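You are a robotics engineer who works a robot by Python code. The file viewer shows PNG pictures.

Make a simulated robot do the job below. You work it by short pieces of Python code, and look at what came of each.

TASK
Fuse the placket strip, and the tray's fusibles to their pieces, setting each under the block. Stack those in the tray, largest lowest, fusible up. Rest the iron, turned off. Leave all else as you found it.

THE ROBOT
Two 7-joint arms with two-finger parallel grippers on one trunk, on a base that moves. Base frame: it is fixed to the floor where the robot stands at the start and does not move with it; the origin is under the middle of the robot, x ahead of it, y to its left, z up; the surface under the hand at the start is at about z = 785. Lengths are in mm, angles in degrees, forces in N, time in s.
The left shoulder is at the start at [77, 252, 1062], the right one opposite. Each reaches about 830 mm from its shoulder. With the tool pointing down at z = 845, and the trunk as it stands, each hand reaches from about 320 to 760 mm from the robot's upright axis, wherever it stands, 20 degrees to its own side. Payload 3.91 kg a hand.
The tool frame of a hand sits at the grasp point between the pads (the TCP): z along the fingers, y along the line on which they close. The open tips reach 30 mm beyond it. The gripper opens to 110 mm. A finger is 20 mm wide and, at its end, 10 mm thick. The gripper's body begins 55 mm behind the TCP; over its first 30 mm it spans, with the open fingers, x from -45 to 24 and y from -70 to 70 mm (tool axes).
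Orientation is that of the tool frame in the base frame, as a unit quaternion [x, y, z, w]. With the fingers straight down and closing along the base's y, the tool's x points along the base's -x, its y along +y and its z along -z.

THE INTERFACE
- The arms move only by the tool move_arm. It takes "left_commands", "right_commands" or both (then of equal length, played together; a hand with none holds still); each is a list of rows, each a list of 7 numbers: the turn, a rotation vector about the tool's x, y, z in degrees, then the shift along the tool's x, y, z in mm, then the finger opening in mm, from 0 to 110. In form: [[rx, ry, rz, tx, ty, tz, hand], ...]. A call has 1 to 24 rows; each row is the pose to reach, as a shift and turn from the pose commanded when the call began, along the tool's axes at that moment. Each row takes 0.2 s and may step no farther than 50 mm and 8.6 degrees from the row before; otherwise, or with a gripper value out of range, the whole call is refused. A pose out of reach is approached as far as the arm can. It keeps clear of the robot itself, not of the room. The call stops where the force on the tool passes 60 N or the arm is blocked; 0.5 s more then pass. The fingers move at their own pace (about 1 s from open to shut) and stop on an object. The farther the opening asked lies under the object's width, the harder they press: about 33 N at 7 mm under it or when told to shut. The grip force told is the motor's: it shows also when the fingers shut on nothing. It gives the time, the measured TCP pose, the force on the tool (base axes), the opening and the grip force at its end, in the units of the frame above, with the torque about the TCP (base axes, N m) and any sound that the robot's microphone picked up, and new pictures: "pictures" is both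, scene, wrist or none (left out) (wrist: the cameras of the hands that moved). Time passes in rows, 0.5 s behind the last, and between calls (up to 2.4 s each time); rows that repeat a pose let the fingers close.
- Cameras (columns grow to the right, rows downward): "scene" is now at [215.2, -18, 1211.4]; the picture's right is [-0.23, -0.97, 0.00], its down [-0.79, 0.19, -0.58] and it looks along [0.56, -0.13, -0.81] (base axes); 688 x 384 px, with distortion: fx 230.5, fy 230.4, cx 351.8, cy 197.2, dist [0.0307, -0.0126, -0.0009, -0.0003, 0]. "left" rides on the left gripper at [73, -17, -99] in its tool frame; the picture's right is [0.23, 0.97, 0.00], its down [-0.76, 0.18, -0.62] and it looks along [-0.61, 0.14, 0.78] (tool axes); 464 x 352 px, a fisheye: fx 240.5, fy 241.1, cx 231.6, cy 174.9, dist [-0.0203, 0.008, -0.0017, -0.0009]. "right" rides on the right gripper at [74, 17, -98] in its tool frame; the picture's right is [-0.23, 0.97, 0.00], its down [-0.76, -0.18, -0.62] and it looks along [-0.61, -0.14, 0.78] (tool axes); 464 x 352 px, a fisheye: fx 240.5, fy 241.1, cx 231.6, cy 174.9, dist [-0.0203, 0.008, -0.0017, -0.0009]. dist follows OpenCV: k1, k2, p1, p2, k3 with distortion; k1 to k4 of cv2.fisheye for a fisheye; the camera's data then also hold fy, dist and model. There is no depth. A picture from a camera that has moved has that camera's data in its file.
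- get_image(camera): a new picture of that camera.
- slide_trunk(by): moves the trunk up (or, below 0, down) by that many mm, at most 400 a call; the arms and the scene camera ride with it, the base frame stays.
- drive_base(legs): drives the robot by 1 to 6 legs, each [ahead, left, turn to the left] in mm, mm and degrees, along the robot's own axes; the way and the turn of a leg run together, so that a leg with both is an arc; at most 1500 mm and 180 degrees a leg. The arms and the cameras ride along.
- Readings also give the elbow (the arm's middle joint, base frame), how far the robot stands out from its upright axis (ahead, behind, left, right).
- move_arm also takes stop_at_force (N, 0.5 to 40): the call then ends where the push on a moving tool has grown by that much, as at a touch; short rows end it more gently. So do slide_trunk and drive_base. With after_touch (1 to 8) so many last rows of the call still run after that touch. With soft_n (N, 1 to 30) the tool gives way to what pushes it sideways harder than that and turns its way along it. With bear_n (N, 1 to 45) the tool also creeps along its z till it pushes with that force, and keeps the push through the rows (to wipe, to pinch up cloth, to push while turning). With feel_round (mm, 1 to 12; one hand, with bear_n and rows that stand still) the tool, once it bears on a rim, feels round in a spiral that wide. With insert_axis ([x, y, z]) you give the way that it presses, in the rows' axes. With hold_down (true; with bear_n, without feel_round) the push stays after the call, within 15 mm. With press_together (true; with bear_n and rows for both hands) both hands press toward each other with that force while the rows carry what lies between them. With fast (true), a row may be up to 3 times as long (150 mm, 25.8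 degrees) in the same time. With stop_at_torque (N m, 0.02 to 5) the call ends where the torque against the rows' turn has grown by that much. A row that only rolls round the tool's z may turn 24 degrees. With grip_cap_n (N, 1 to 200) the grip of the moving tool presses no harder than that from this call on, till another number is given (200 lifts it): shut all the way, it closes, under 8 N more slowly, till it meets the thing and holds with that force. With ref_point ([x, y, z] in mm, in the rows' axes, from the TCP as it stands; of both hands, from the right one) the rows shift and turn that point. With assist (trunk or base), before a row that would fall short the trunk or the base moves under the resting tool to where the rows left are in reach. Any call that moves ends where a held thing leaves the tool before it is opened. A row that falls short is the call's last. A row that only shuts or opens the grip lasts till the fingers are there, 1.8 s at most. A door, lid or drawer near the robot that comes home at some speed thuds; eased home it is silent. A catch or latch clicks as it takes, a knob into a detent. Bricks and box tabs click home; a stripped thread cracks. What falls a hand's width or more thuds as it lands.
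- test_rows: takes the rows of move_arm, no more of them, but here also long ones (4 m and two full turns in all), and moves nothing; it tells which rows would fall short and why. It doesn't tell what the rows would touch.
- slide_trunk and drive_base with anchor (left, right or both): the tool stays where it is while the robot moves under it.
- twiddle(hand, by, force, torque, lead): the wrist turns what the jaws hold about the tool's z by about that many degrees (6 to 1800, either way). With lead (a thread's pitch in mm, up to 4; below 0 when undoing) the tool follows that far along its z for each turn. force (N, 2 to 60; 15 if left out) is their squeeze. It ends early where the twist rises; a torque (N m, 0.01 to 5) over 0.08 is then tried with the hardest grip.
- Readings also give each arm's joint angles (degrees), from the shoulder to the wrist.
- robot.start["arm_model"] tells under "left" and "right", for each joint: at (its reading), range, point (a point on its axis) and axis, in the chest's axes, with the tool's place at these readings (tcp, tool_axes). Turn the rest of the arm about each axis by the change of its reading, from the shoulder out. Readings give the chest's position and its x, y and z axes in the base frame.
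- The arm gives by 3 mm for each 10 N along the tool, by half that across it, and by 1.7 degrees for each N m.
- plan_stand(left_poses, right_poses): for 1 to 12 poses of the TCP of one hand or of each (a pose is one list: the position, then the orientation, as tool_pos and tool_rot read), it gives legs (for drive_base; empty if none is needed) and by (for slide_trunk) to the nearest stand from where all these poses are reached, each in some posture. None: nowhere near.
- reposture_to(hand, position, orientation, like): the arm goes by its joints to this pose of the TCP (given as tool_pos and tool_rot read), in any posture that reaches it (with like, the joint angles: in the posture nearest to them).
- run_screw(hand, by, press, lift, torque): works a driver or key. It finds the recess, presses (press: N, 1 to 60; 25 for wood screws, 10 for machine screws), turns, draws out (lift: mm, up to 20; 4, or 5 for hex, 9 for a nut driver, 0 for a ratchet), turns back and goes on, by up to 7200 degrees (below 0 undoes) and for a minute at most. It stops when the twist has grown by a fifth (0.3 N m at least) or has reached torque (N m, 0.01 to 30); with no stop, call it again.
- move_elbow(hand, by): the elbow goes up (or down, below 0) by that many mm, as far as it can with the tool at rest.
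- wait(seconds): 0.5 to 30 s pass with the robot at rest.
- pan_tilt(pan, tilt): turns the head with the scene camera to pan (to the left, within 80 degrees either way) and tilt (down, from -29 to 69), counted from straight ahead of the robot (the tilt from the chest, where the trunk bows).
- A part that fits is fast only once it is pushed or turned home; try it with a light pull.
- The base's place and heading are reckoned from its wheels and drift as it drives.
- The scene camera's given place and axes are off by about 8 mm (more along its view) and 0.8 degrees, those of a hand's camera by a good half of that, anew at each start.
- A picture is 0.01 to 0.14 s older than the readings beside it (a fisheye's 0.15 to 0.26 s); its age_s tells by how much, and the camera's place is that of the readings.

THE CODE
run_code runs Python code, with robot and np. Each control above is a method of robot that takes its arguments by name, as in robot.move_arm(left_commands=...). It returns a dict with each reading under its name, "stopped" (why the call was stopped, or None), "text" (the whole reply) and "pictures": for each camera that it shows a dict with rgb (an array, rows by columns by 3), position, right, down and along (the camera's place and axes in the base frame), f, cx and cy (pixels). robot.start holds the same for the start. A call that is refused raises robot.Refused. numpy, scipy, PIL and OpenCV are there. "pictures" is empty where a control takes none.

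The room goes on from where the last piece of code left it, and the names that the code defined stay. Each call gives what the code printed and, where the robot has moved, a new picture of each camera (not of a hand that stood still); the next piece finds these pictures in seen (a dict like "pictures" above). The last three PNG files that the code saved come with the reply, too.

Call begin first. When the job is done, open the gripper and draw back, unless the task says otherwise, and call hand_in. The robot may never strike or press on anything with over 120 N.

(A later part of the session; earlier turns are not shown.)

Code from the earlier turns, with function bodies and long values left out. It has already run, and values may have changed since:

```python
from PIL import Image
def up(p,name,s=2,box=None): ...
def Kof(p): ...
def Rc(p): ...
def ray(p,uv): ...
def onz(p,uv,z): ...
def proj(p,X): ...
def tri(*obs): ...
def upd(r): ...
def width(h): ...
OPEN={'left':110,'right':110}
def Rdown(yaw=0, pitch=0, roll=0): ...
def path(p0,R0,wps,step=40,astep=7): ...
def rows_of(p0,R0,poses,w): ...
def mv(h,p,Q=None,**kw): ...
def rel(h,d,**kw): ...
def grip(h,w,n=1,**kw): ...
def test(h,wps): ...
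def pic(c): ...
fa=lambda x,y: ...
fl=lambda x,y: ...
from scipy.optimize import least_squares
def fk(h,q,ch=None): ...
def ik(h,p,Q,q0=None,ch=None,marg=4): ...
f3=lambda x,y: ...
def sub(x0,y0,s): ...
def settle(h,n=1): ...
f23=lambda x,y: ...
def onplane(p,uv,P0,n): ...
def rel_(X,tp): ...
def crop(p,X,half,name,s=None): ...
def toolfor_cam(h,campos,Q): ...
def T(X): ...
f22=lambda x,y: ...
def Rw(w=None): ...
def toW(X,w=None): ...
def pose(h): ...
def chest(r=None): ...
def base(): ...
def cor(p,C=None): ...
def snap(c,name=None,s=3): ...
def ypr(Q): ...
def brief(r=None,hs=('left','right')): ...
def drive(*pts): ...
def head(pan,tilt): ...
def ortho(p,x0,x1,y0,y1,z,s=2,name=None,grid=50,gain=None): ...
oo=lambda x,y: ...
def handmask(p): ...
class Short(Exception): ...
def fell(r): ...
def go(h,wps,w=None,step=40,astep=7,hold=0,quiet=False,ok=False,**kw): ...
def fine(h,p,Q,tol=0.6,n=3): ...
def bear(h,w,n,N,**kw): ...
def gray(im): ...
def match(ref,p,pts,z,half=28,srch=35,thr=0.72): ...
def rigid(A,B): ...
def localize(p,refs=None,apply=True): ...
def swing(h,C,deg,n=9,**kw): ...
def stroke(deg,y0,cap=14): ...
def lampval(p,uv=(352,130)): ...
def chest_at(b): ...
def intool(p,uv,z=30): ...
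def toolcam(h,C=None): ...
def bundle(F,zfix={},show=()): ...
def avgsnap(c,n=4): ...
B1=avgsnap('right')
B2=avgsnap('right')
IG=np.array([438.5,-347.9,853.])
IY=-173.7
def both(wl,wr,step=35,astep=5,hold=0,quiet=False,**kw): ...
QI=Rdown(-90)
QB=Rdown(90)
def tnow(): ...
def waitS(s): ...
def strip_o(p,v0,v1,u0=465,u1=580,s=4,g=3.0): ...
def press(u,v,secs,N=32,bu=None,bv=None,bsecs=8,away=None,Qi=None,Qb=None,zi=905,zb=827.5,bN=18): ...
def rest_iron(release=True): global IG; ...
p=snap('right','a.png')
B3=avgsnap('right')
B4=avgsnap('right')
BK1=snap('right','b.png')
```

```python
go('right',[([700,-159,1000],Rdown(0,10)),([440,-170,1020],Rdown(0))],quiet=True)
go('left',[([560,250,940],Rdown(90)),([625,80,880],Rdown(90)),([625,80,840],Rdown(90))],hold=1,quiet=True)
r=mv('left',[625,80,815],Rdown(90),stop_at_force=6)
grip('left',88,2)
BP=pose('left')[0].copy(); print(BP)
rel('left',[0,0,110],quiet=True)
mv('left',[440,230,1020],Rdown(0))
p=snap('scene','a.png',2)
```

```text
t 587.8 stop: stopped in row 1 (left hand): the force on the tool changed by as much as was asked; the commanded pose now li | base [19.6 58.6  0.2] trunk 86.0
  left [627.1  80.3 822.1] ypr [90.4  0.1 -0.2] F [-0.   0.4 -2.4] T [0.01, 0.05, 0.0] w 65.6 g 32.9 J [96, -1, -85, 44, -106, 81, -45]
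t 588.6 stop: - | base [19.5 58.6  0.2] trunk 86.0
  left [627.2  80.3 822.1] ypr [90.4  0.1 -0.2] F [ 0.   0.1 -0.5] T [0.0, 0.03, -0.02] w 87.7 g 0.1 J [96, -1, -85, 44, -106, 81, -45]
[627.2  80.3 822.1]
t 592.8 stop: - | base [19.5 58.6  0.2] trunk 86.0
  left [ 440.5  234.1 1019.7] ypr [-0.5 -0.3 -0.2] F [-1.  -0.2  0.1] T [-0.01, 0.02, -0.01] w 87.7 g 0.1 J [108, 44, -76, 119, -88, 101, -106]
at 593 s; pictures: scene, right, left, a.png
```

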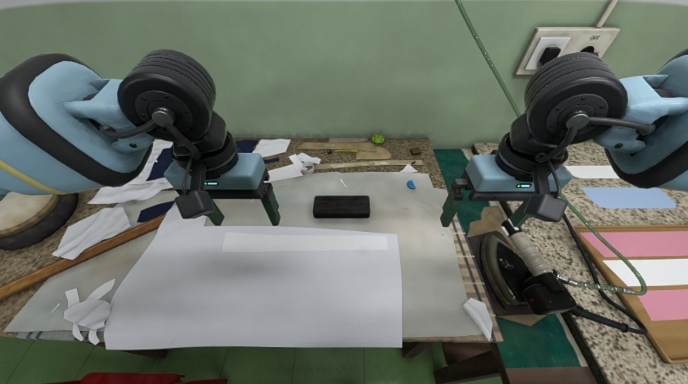

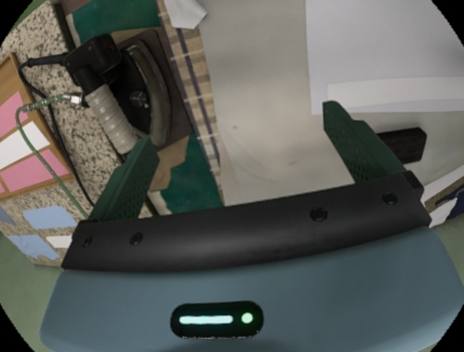

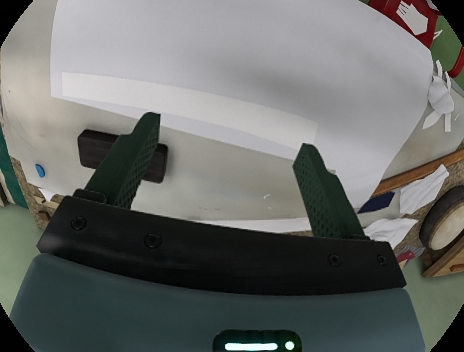

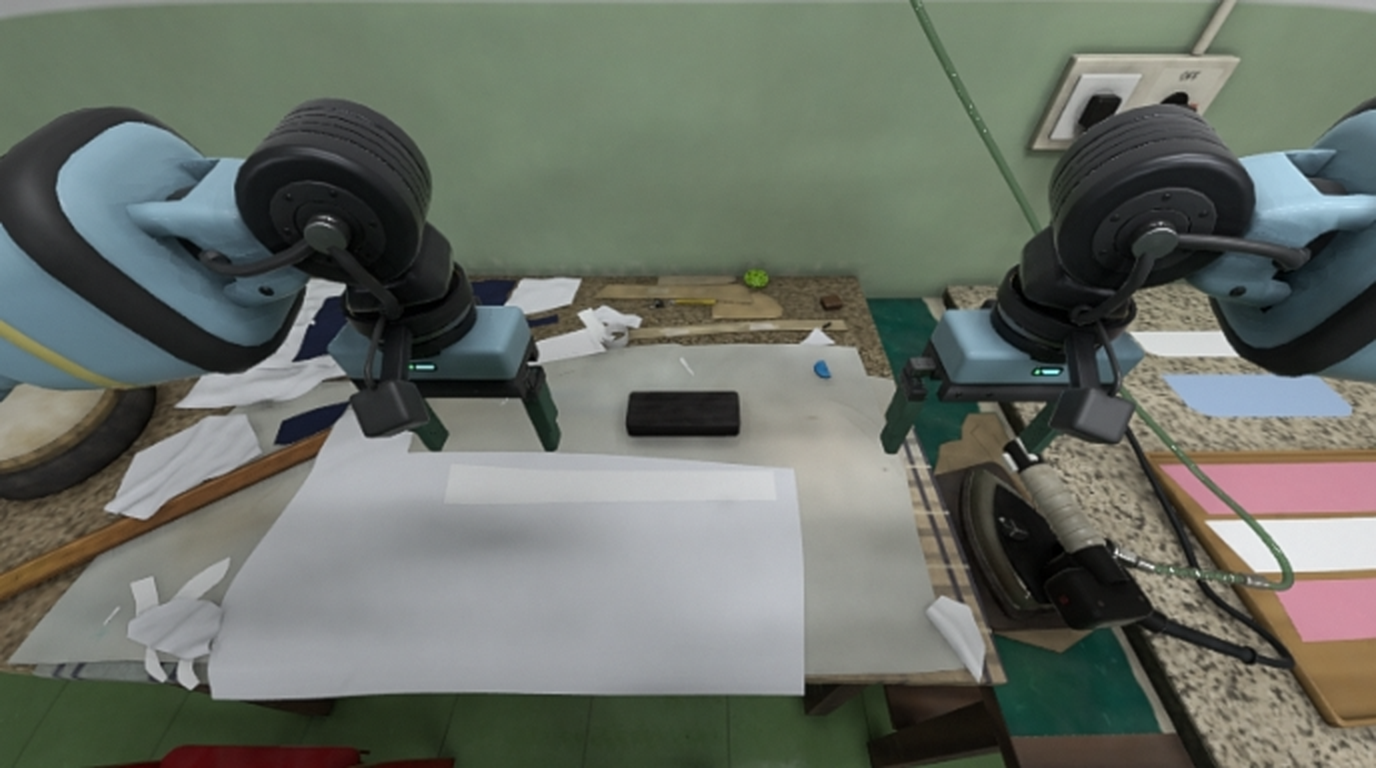

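```python
both([([420,290,1030],Rdown(0))],[([420,-175,1030],Rdown(0))],quiet=True)
drive((-120,40,0),(-120,-400,0))
T0=snap('scene'); localize(T0)
drive((-120,-740,0))
T1=snap('scene','a.png',2); localize(T1)
ortho(T1,240,620,-1100,-480,761,2,'b.png')
print(base())
```

```text
t 599.0 stop: - | base [-126.3 -396.2    0. ] trunk 86.0
  left [ 276.6 -170.1 1030.8] ypr [0.2 0.1 0.4] F [ 0.1 -0.2 -0.3] T [0.02, -0.0, 0.02] w 87.7 g 0.1 J [108, 54, -73, 125, -86, 102, -109]
  right [ 276.9 -633.8 1028.9] ypr [-0.1  0.1 -0.1] F [ 0.1 -0.5 -0.3] T [-0.01, 0.02, -0.02] w 110.2 g 0.1 J [122, 56, -89, 125, -82, 94, -110]
localize: 58/75, rms 1.4, turn -0.35, shift [ 3.5 -1.4] at [ 541.1 -417.4]
t 602.7 stop: - | base [-114.8 -744.3    1. ] trunk 86.0
  left [ 282.5 -505.4 1030.7] ypr [1.  0.2 0.3] F [-0.1  0.3  1. ] T [0.01, 0.0, 0.0] w 87.7 g 0.1 J [108, 54, -73, 125, -86, 102, -109]
  right [ 287.4 -968.9 1030.7] ypr [ 0.7  0.2 -0.3] F [-0.4 -0.8 -0.3] T [-0.04, -0.01, 0.0] w 110.2 g 0.0 J [122, 56, -89, 125, -82, 94, -110]
localize: 54/70, rms 1.4, turn -0.40, shift [ 3.5 -4. ] at [ 536.7 -588.7]
[-112.3 -743.7    0.6]
at 603 s; pictures: scene, right, left, a.png, b.png
```

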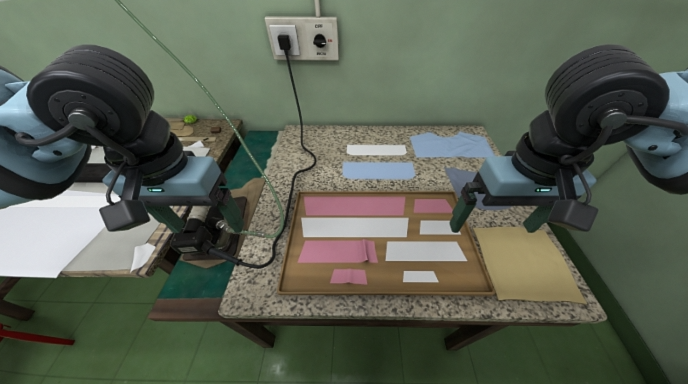

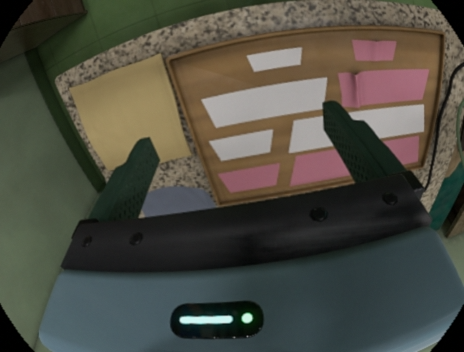

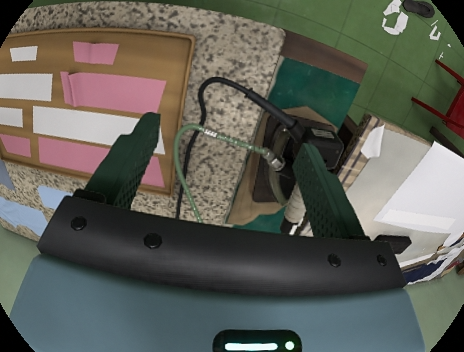

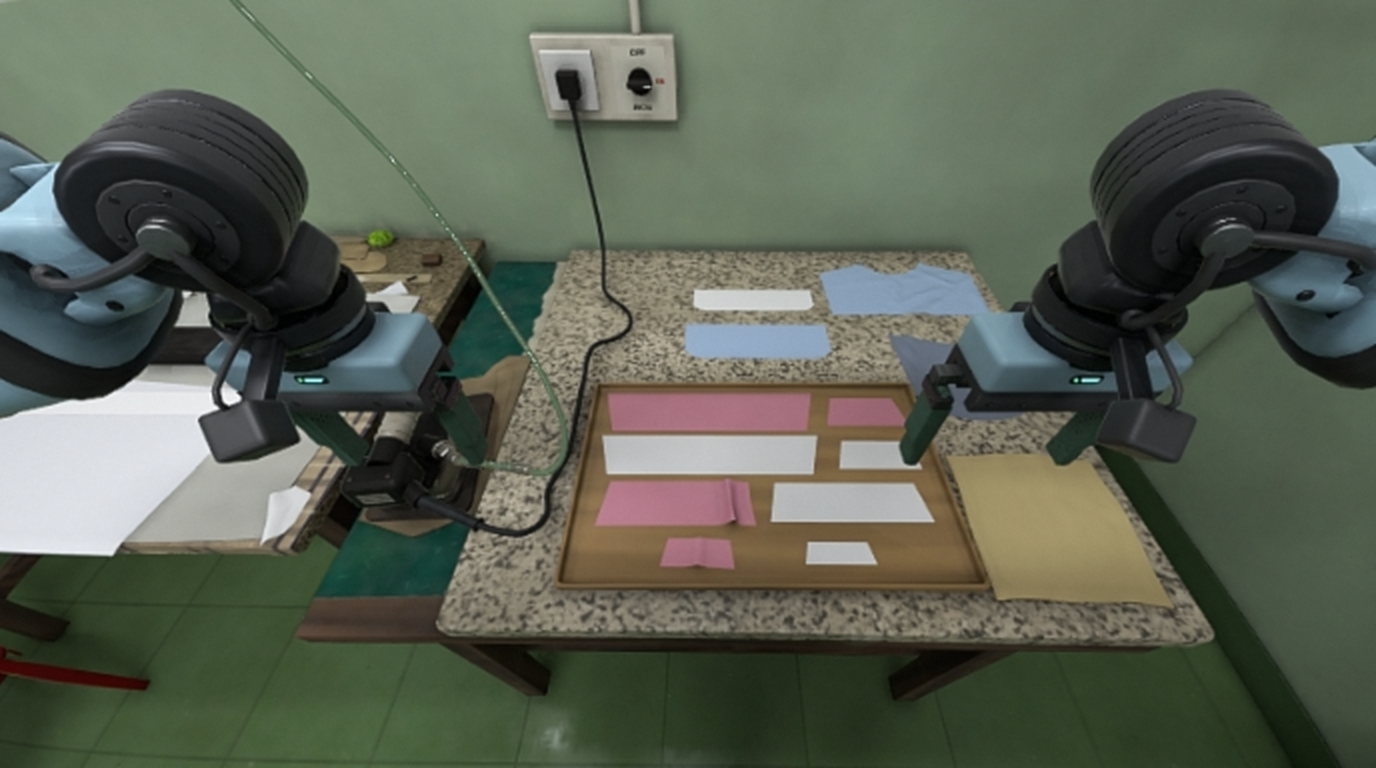

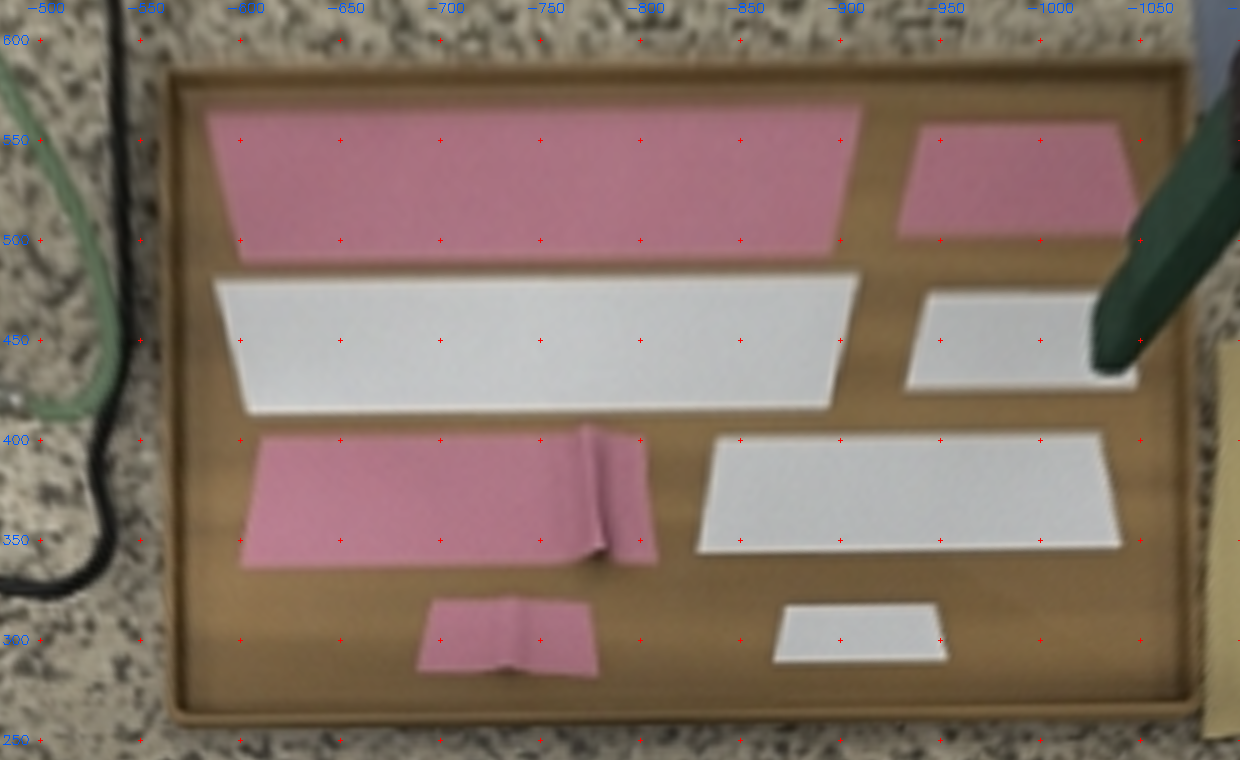

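```python
up(T0,'a.png',3,(300,0,688,384)); up(T1,'b.png',3,(60,0,400,384))
```

```text
at 603 s; pictures: a.png, b.png
```

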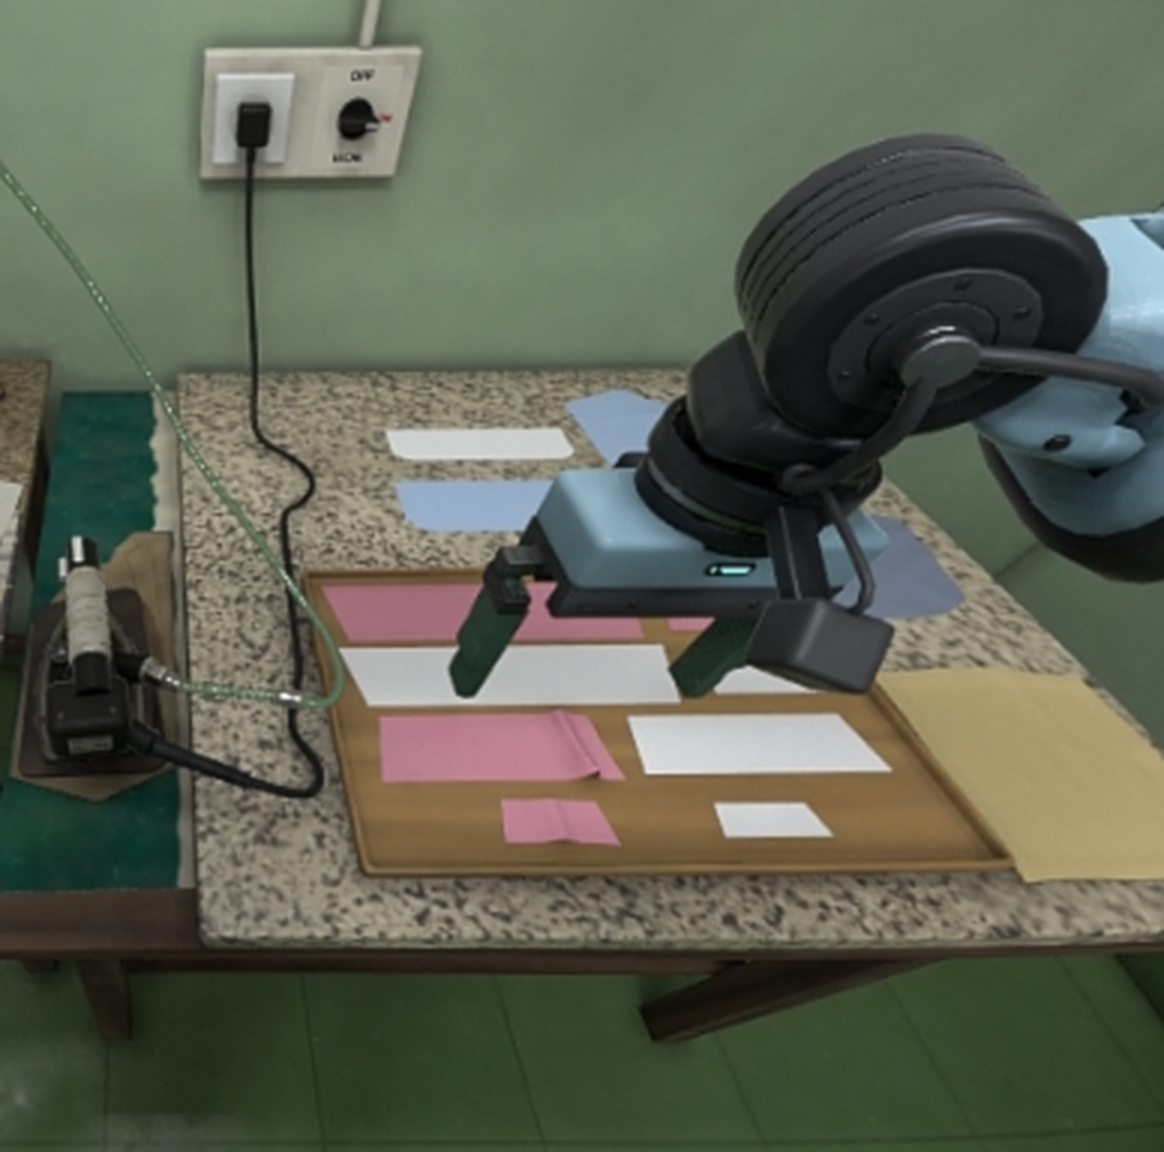

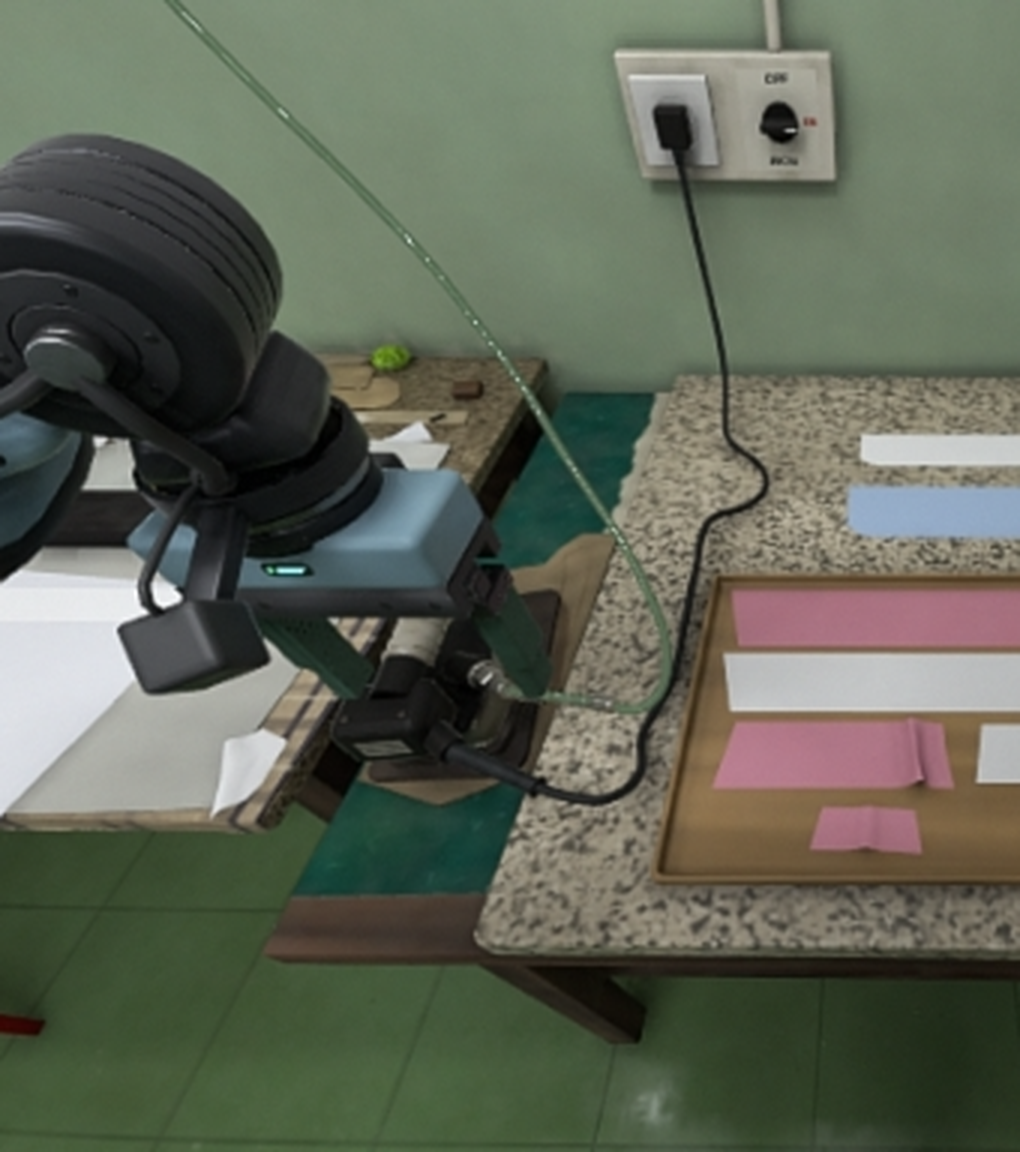

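```python
h0=np.array([(0,168),(100,295),(180,430),(240,510),(290,590),(325,640),(338,680),(325,704),(290,698)])/3+[300,0]
h1=np.array([(410,240),(500,355),(570,465),(620,545),(655,610),(668,660),(660,695),(640,710)])/3+[60,0]
from scipy.interpolate import interp1d
c0=interp1d(np.arange(len(h0)),h0,axis=0)(np.linspace(0,len(h0)-1,400))
a=cor(T0);b=cor(T1)
d0=ray(a,c0)
for q in h1:
    d=ray(b,q[None])[0]; n=np.cross(d0,d); n/=np.linalg.norm(n,axis=1)[:,None]
    e=np.abs(n@(np.array(b['position'])-a['position'])); i=e.argmin()
    t=np.linalg.lstsq(np.c_[d0[i],-d],np.array(b['position'])-a['position'],rcond=None)[0]
    print(np.round(a['position']+t[0]*d0[i]),round(e[i],1))
```

```text
[ 723. -318. 1054.] 0.0
[ 665. -387.  976.] 0.0
[ 589. -452.  908.] 0.4
[ 526. -503.  866.] 0.4
[ 473. -539.  834.] 0.1
[ 424. -559.  825.] 0.2
[ 392. -557.  818.] 0.1
[ 374. -546.  825.] 0.3
at 603 s; pictures: none, as the robot has not moved
```

```python
from scipy.ndimage import map_coordinates
def samp(pc,X):
    uv=proj(pc,X); im=pc['rgb'].astype(float)
    return np.stack([map_coordinates(im[...,k],[uv[:,1],uv[:,0]],order=1,mode='constant',cval=-1) for k in range(3)],1)
def ispink(c): return (c[...,0]-c[...,1]>0.16*c[...,0])&(c[...,2]>0.92*c[...,1])&(c[...,0]>55)
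def iswhite(c): return (np.ptp(c,axis=-1)<0.16*c.max(-1))&(c.min(-1)>105)
def isfing(c): return (c.max(-1)<75)|((c[...,1]>c[...,0]+12)&(c[...,0]<90))
def edgepts(p,C,z,kind,rng=7,stepmm=3,mar=4):
    pc=cor(p) ; C=np.array(C,float); cen=C.mean(0); out=[]
    ts=np.arange(-rng-3,rng+3.01,0.25); ok=ispink if kind=='p' else iswhite
    for i in range(4):
        a,b=C[i],C[(i+1)%4]; L=np.linalg.norm(b-a); d=(b-a)/L; n=np.array([d[1],-d[0]]); 
        if n@(a-cen)<0: n=-n
        for s in np.arange(mar,L-mar+.1,stepmm):
            q=a+d*s; c=np.mean([samp(pc,np.c_[q+d*k+ts[:,None]*n,np.full(len(ts),z)]) for k in(-1,0,1)],0)
            if c.min()<0: continue
            m=ok(c)
            if not m[:6].all() or m[-4:].any(): continue
            j=np.argmin(m); k=10
            if j-k<0 or j+k>=len(ts): continue
            ci,co=c[max(0,j-k-3):j-k+1].mean(0),c[j+k:j+k+4].mean(0)
            if isfing(co) or np.linalg.norm(ci-co)<20: continue
            f=(c-co)@(ci-co)/((ci-co)@(ci-co)); f=f[j-k:j+k+1]; w=np.where((f[:-1]>=.5)&(f[1:]<.5))[0]
            if len(w)!=1: continue
            w=w[0]; t=ts[j-k+w]+0.25*(f[w]-.5)/(f[w]-f[w+1]); out.append((i,*(q+t*n)))
    return np.array(out)
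def fitquad(p,C,z,kind,it=2,**kw):
    C=np.array(C,float)
    for _ in range(it):
        E=edgepts(p,C,z,kind,**kw); Ls=[]
        for i in range(4):
            a,b=C[i],C[(i+1)%4]; d=(b-a)/np.linalg.norm(b-a); n=np.array([d[1],-d[0]]); P=E[E[:,0]==i,1:] if len(E) else []
            if len(P)>=4:
                s=(P-a)@d; t=(P-a)@n; x=least_squares(lambda x:x[0]+x[1]*s-t,[np.median(t),0],loss='soft_l1',f_scale=.4).x
                a=a+n*x[0]; d=d+n*x[1]
            Ls.append((a,d))
        C=np.array([Ls[i][0]+Ls[i][1]*np.linalg.solve(np.c_[Ls[i][1],-Ls[i-1][1]],Ls[i-1][0]-Ls[i][0])[0] for i in range(4)])
    return C,[int((E[:,0]==i).sum()) if len(E) else 0 for i in range(4)]
# corner order: far-left, far-right, near-right, near-left
TQ={'P1':[(567,-582),(568,-912),(491,-895),(489,-600)],'F1':[(480,-587),(483,-910),(415,-894),(413,-604)],
 'P2':[(403,-610),(404,-803),(337,-809),(336,-600)],'F2':[(402,-837),(404,-1030),(346,-1041),(344,-828)],
 'P3':[(558,-940),(559,-1038),(502,-1052),(502,-928)],'F3':[(474,-943),(475,-1037),(426,-1049),(425,-932)],
 'P4':[(321,-696),(319,-775),(282,-779),(284,-688)],'F4':[(318,-872),(318,-947),(290,-954),(289,-866)]}
for k in TQ:
    TQ[k],n=fitquad(T1,TQ[k],761,'p' if k[0]=='P' else 'w',rng=5); C=TQ[k]
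    print(k,C.round(1).tolist(),n,'c',C.mean(0).round(1),'len',[round(float(np.linalg.norm(C[i]-C[(i+1)%4])),1) for i in range(4)])
def ends(C,inset):
    l=(C[0]+C[3])/2; r=(C[1]+C[2])/2; d=(l-r)/np.linalg.norm(l-r); return l-d*inset,r+d*inset,d
l,r_,d=ends(TQ['P1'],38); print(l,r_,d)
OPEN['left']=OPEN['right']=26
both([([400,-610,1000],Rdown(0)),([l[0],l[1],900],Rdown(0)),([l[0],l[1],815],Rdown(0))],[([400,-890,1000],Rdown(0)),([r_[0],r_[1],900],Rdown(0)),([r_[0],r_[1],815],Rdown(0))],hold=1)
HL=snap('left'); HR=snap('right')
a=ortho(HL,460,600,-700,-560,761,4,grid=20); b=ortho(HR,460,600,-935,-795,761,4,grid=20); Image.fromarray(np.hstack([a,b])).save('a.png')
```

```text
P1 [[564.3, -581.4], [567.3, -911.6], [491.0, -894.8], [488.3, -600.6]] [108, 24, 96, 24] c [ 527.7 -747.1] len [330.2, 78.1, 294.2, 78.4]
F1 [[479.9, -586.7], [482.8, -909.3], [416.0, -893.9], [413.1, -603.5]] [105, 21, 95, 21] c [ 448.  -748.3] len [322.7, 68.5, 290.4, 68.9]
P2 [[401.9, -610.6], [404.2, -801.1], [339.0, -808.1], [336.0, -599.4]] [61, 20, 66, 20] c [ 370.3 -704.8] len [190.5, 65.6, 208.6, 66.8]
F2 [[401.9, -838.2], [403.3, -1029.4], [346.4, -1040.7], [343.5, -828.4]] [62, 17, 69, 18] c [ 373.8 -934.2] len [191.1, 58.0, 212.4, 59.1]
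P3 [[557.8, -940.9], [558.8, -1037.6], [503.2, -1052.7], [501.9, -927.3]] [30, 14, 38, 17] c [ 530.4 -989.6] len [96.7, 57.6, 125.4, 57.5]
F3 [[474.3, -943.7], [473.6, -1037.4], [426.3, -1048.9], [425.6, -931.8]] [27, 2, 32, 15] c [ 450.  -990.4] len [93.7, 48.6, 117.1, 50.2]
P4 [[320.7, -696.1], [319.8, -773.9], [282.8, -779.6], [285.1, -687.8]] [24, 10, 28, 10] c [ 302.1 -734.3] len [77.8, 37.5, 91.8, 36.5]
F4 [[317.4, -872.9], [318.3, -947.2], [290.0, -953.7], [289.1, -866.0]] [23, 8, 27, 8] c [ 303.7 -909.9] len [74.3, 29.0, 87.6, 29.1]
[ 526.6 -629. ] [ 528.8 -865.2] [-0.  1.]
t 606.5 stop: - | base [-112.2 -744.     0.6] trunk 86.0
  left [ 524.3 -627.8  815. ] ypr [0.3 0.1 0.5] F [ 0.5  0.8 -0.5] T [-0.01, -0.01, -0.01] w 25.8 g 0.1 J [96, 5, -85, 39, -104, 79, -146]
  right [ 531.4 -863.7  815.5] ypr [ 0.4 -0.   0.2] F [ 0.4  0.3 -0.1] T [-0.0, 0.01, -0.01] w 26.1 g 0.1 J [100, 7, -95, 39, -94, 75, -147]
at 607 s; pictures: scene, right, left, a.png
```

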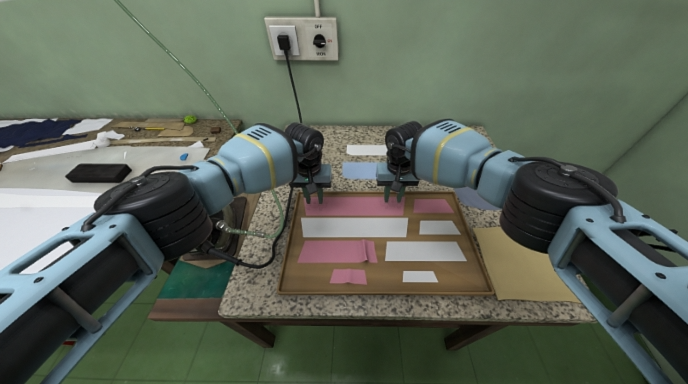

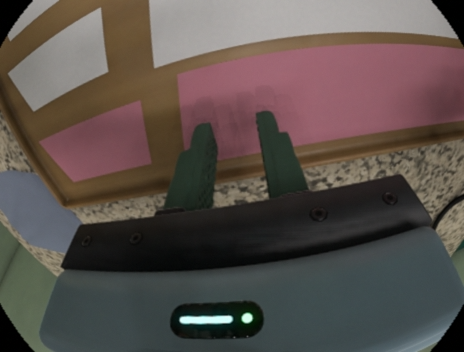

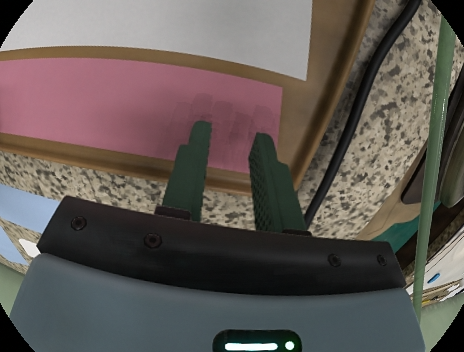

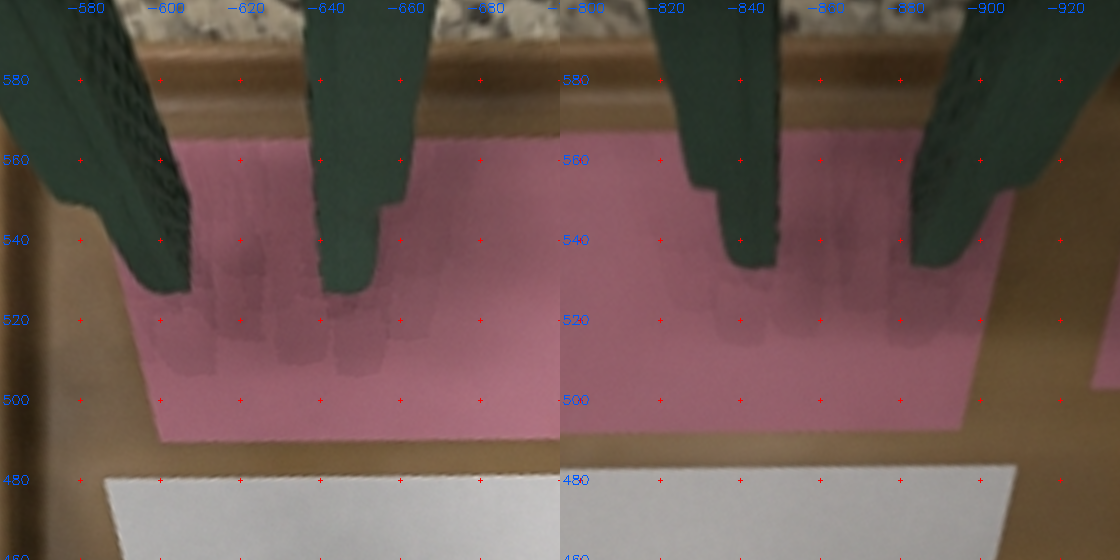

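```python
def fine2(pl,Ql,pr,Qr,tol=0.6,n=3,quiet=False):
    for i in range(n):
        both([(pl,Ql)],[(pr,Qr)],hold=1,quiet=True)
        e=max(np.linalg.norm(pose('left')[0]-pl),np.linalg.norm(pose('right')[0]-pr))
        if e<tol: break
    if not quiet: brief()
def inward():
    d=pose('right')[0]-pose('left')[0]
    return np.sign(pose('left')[1].inv().apply(d)[1]),np.sign(pose('right')[1].inv().apply(-d)[1])
def pinch2(w0=26,N=4,keep=1.0):
    sl,sr=inward()
    r=upd(robot.move_arm(left_commands=[[0,0,0,0,0,0,w0]]*6,right_commands=[[0,0,0,0,0,0,w0]]*6,bear_n=N)); brief(r)
    ws=list(np.arange(w0-4,1.9,-4))+[0,0,0]
    sh=[keep*(w0-max(w,2))/2 for w in ws]
    OPEN['left']=OPEN['right']=0
    r=upd(robot.move_arm(left_commands=[[0,0,0,0,float(sl*s),0,float(w)] for w,s in zip(ws,sh)],right_commands=[[0,0,0,0,float(sr*s),0,float(w)] for w,s in zip(ws,sh)])); brief(r)
Q=Rdown(0.5)
fine2(np.r_[l,796],Q,np.r_[r_,796],Q)
pinch2()
HL2=snap('left'); HR2=snap('right')
a=ortho(HL2,460,600,-700,-560,761,4,grid=20); b=ortho(HR2,460,600,-935,-795,761,4,grid=20); Image.fromarray(np.hstack([a,b])).save('a.png')
```

```text
t 608.9 stop: - | base [-112.2 -744.     0.6] trunk 86.0
  left [ 527.6 -627.2  797. ] ypr [ 0.6  0.  -0.1] F [-0.2  0.1  0.3] T [0.02, -0.01, 0.01] w 25.8 g 0.1 J [95, 3, -85, 33, -104, 77, -149]
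  right [ 528.2 -864.1  797.1] ypr [ 0.3  0.1 -0.1] F [ 0.  -0.8  0.5] T [0.01, -0.01, -0.01] w 26.1 g 0.0 J [98, 6, -95, 38, -94, 73, -147]
t 610.4 stop: - | base [-112.2 -744.     0.6] trunk 86.0
  left [ 526.8 -628.   792.2] ypr [ 0.6  0.1 -0.2] F [-0.1  0.1  1.6] T [0.07, 0.06, -0.01] w 25.8 g 0.1 J [94, 1, -85, 30, -104, 76, -150]
  right [ 528.8 -864.2  791.1] ypr [ 0.3  0.2 -0.1] F [ 0.3 -0.1  1.8] T [0.01, -0.04, -0.02] w 26.4 g 0.1 J [97, 6, -95, 35, -94, 73, -148]
t 612.7 stop: - | base [-112.2 -744.     0.6] trunk 86.0
  left [ 527.  -641.7  791.8] ypr [ 0.6  0.1 -0.1] F [-0.5  1.5  6.3] T [0.05, 0.03, 0.02] w 1.4 g 32.3 J [95, -1, -85, 27, -104, 76, -150]
  right [ 528.5 -853.8  791. ] ypr [ 0.3  0.3 -0.2] F [ 0.3 -0.7  3.6] T [-0.05, 0.06, 0.05] w 1.1 g 33.0 J [97, 4, -95, 33, -94, 73, -149]
at 613 s; pictures: scene, right, left, a.png
```

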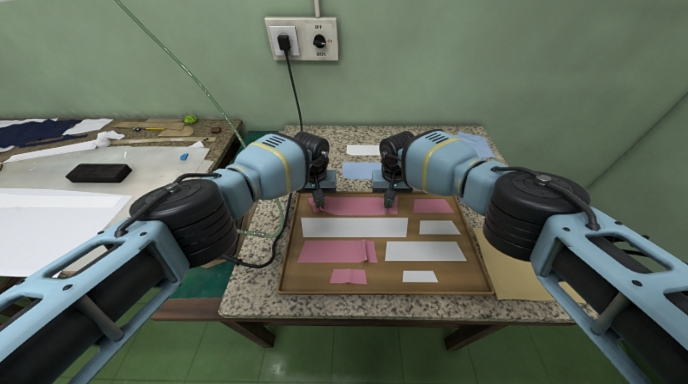

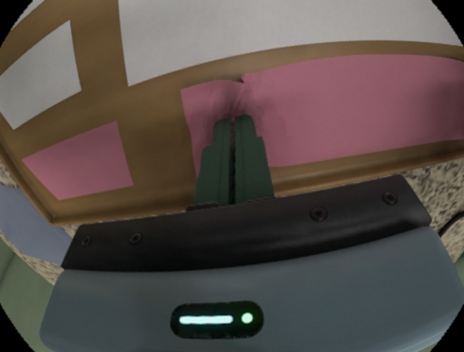

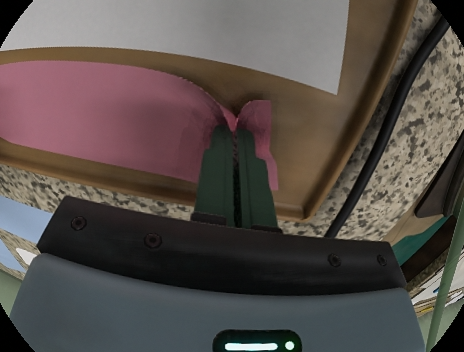

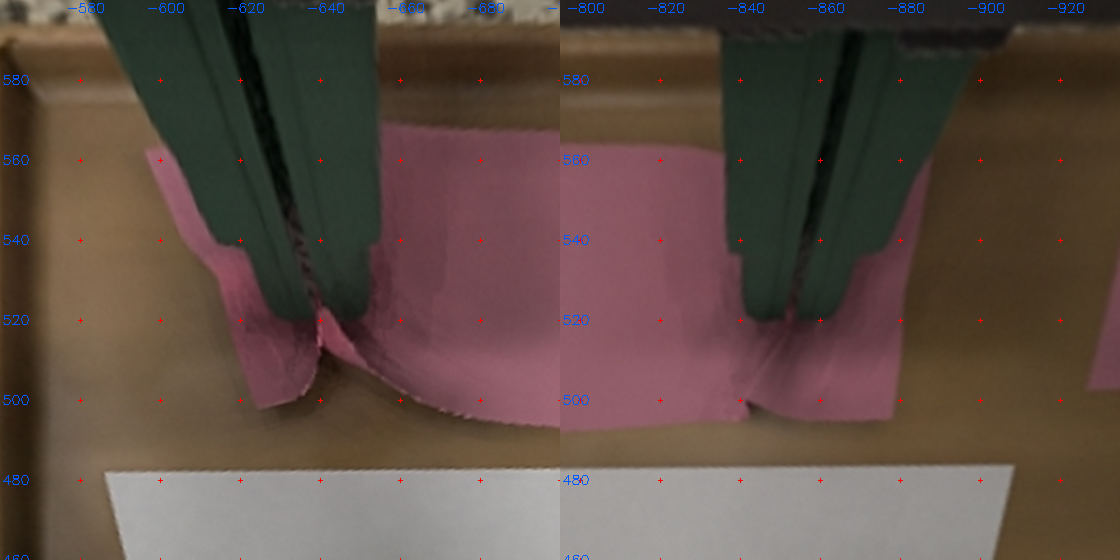

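```python
def rel2(d,**kw):
    pl,Ql=pose('left');pr,Qr=pose('right'); d=np.array(d,float); return both([(pl+d,Ql)],[(pr+d,Qr)],**kw)
PL0,PR0=pose('left')[0],pose('right')[0]
rel2([0,0,70],step=15,hold=2)
p=snap('scene'); up(p,'a.png',6,(270,140,450,250))
up(snap('left'),'b.png',2); up(snap('right'),'c.png',2)
```

```text
t 614.2 stop: - | base [-112.2 -744.     0.6] trunk 86.0
  left [ 527.4 -640.7  858.6] ypr [ 0.6  0.  -0.1] F [-0.2 -0.1 -0.1] T [0.02, -0.0, 0.08] w 1.3 g 32.9 J [100, 6, -84, 42, -102, 83, -143]
  right [ 528.9 -852.9  860. ] ypr [ 0.3  0.1 -0.1] F [-0.1  0.1 -0.1] T [-0.03, 0.02, 0.02] w 1.1 g 32.8 J [104, 9, -94, 46, -93, 79, -142]
at 615 s; pictures: scene, right, left, a.png, b.png, c.png
```

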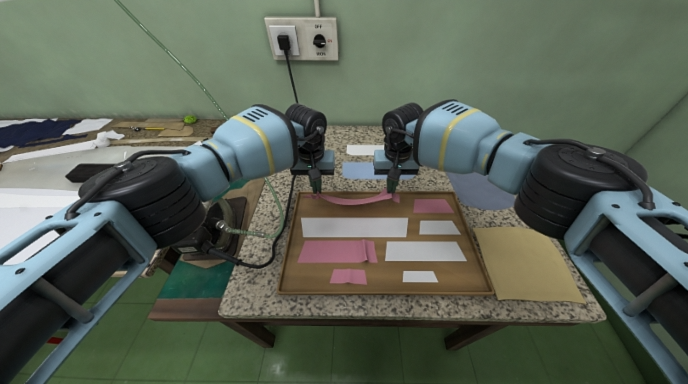

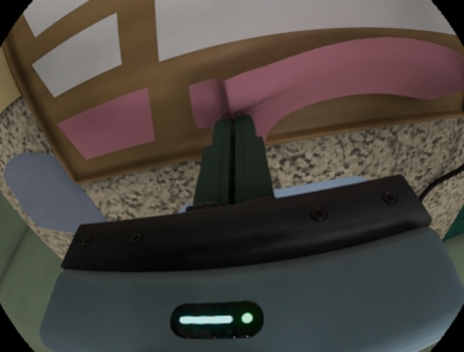

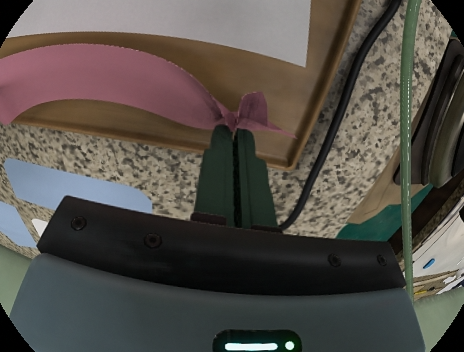

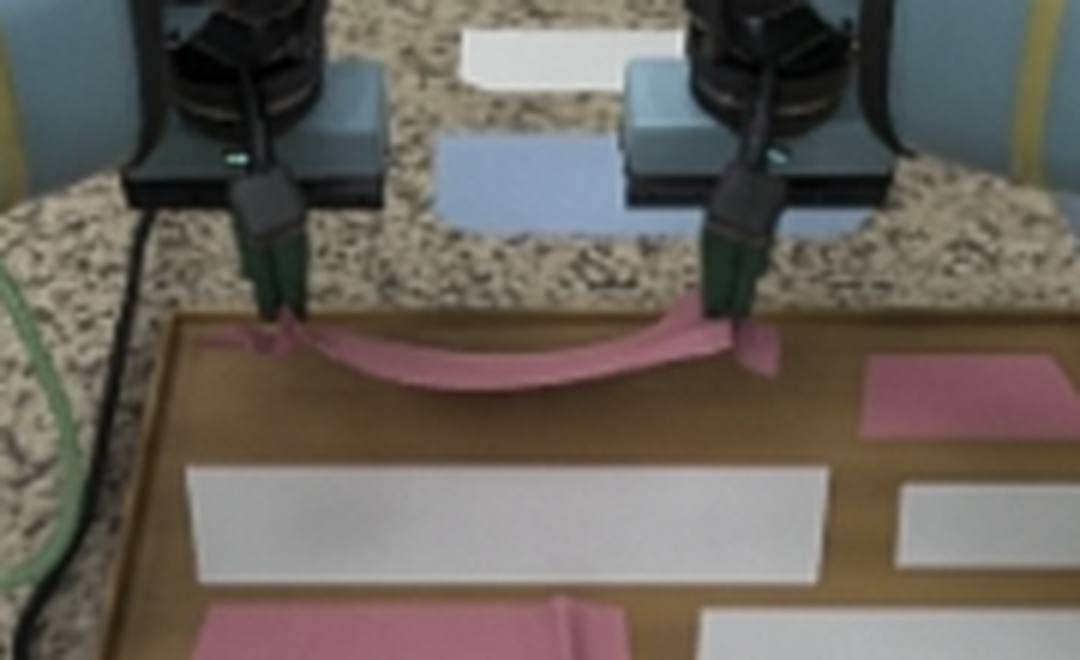

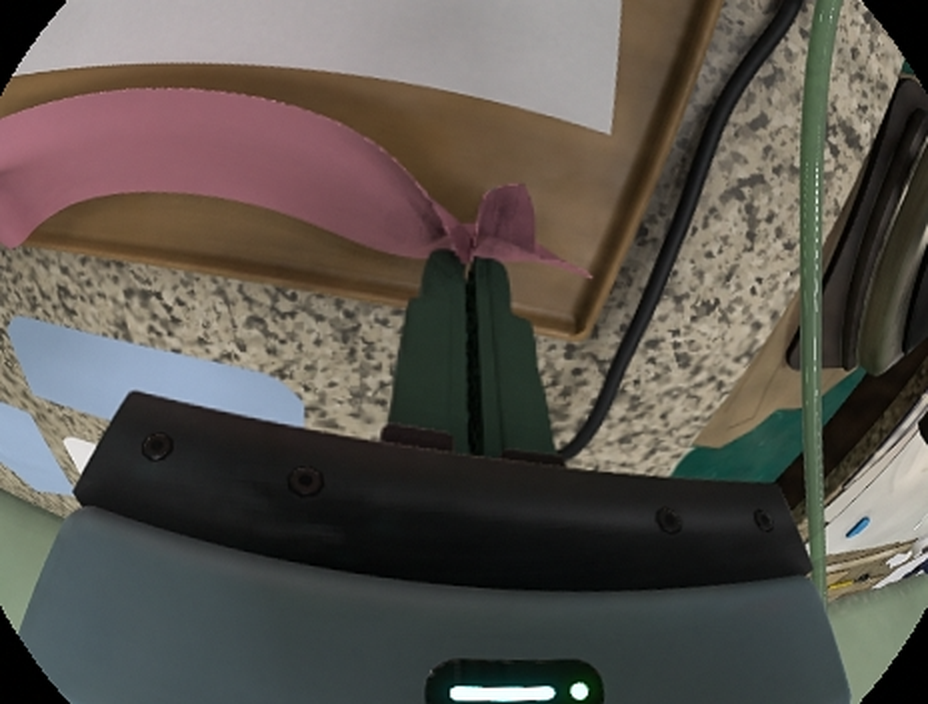

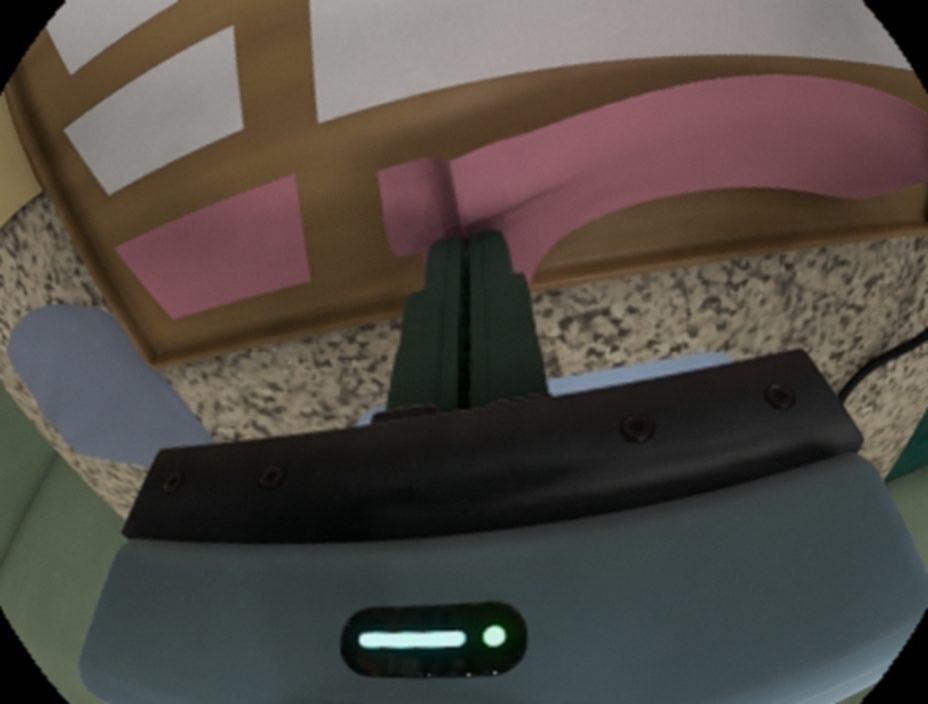

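```python
def release2(w1=26,N=2.5,keep=1.0,up_=25,dob=True):
    sl,sr=inward()
    if dob: r=upd(robot.move_arm(left_commands=[[0,0,0,0,0,0,0]]*5,right_commands=[[0,0,0,0,0,0,0]]*5,bear_n=N)); brief(r)
    ws=list(np.arange(6,w1+.1,4))+[w1]
    sh=[-keep*(w-2)/2 for w in ws]
    OPEN['left']=OPEN['right']=w1
    r=upd(robot.move_arm(left_commands=[[0,0,0,0,float(sl*s),0,float(w)] for w,s in zip(ws,sh)],right_commands=[[0,0,0,0,float(sr*s),0,float(w)] for w,s in zip(ws,sh)])); brief(r)
    if up_: rel2([0,0,up_],step=8,hold=1,quiet=True)
both([(np.r_[PL0[:2],796],Q)],[(np.r_[PR0[:2],795],Q)],step=12,hold=1)
HL2=snap('left'); HR2=snap('right')
release2()
HL3=snap('left'); HR3=snap('right')
def two(hl,hr,bl,br,z,s=4): return np.hstack([ortho(hl,*bl,z,s,grid=20),ortho(hr,*br,z,s,grid=20)])
bl,br=(460,600,-700,-560),(460,600,-935,-795)
Image.fromarray(np.vstack([two(HL2,HR2,bl,br,761),two(HL3,HR3,bl,br,761)])).save('a.png')
```

```text
t 616.8 stop: - | base [-112.2 -744.     0.6] trunk 86.0
  left [ 527.2 -641.6  794.5] ypr [ 0.6  0.  -0.1] F [-0.4  0.3  0. ] T [0.02, 0.01, 0.01] w 1.3 g 32.9 J [95, 0, -85, 29, -103, 76, -150]
  right [ 527.5 -852.3  794.1] ypr [ 0.7  0.1 -0.1] F [-0.2 -0.3 -0.8] T [0.0, -0.01, 0.01] w 1.1 g 33.2 J [98, 4, -95, 36, -94, 73, -148]
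t 618.2 stop: - | base [-112.2 -744.     0.6] trunk 86.0
  left [ 527.  -640.9  792.1] ypr [ 0.6  0.  -0.1] F [0.1 0.1 0.3] T [0.04, 0.04, 0.02] w 1.3 g 33.4 J [95, -1, -85, 28, -103, 76, -150]
  right [ 527.6 -852.7  790.9] ypr [ 0.7  0.1 -0.1] F [ 0.2 -0.2  1.8] T [0.02, 0.05, -0.01] w 1.1 g 33.1 J [97, 4, -95, 34, -94, 73, -148]
t 619.6 stop: - | base [-112.2 -744.     0.6] trunk 86.0
  left [ 527.2 -629.2  791.1] ypr [ 0.  -0.2 -0.1] F [-1.5 -1.2  1.9] T [-0.04, 0.03, 0.0] w 25.9 g 0.9 J [95, 1, -85, 30, -103, 76, -151]
  right [ 527.3 -863.6  791.6] ypr [0.8 0.3 0.2] F [0.6 1.8 4.3] T [-0.0, 0.04, -0.03] w 26.2 g 0.0 J [97, 6, -95, 36, -94, 73, -148]
at 622 s; pictures: scene, right, left, a.png
```

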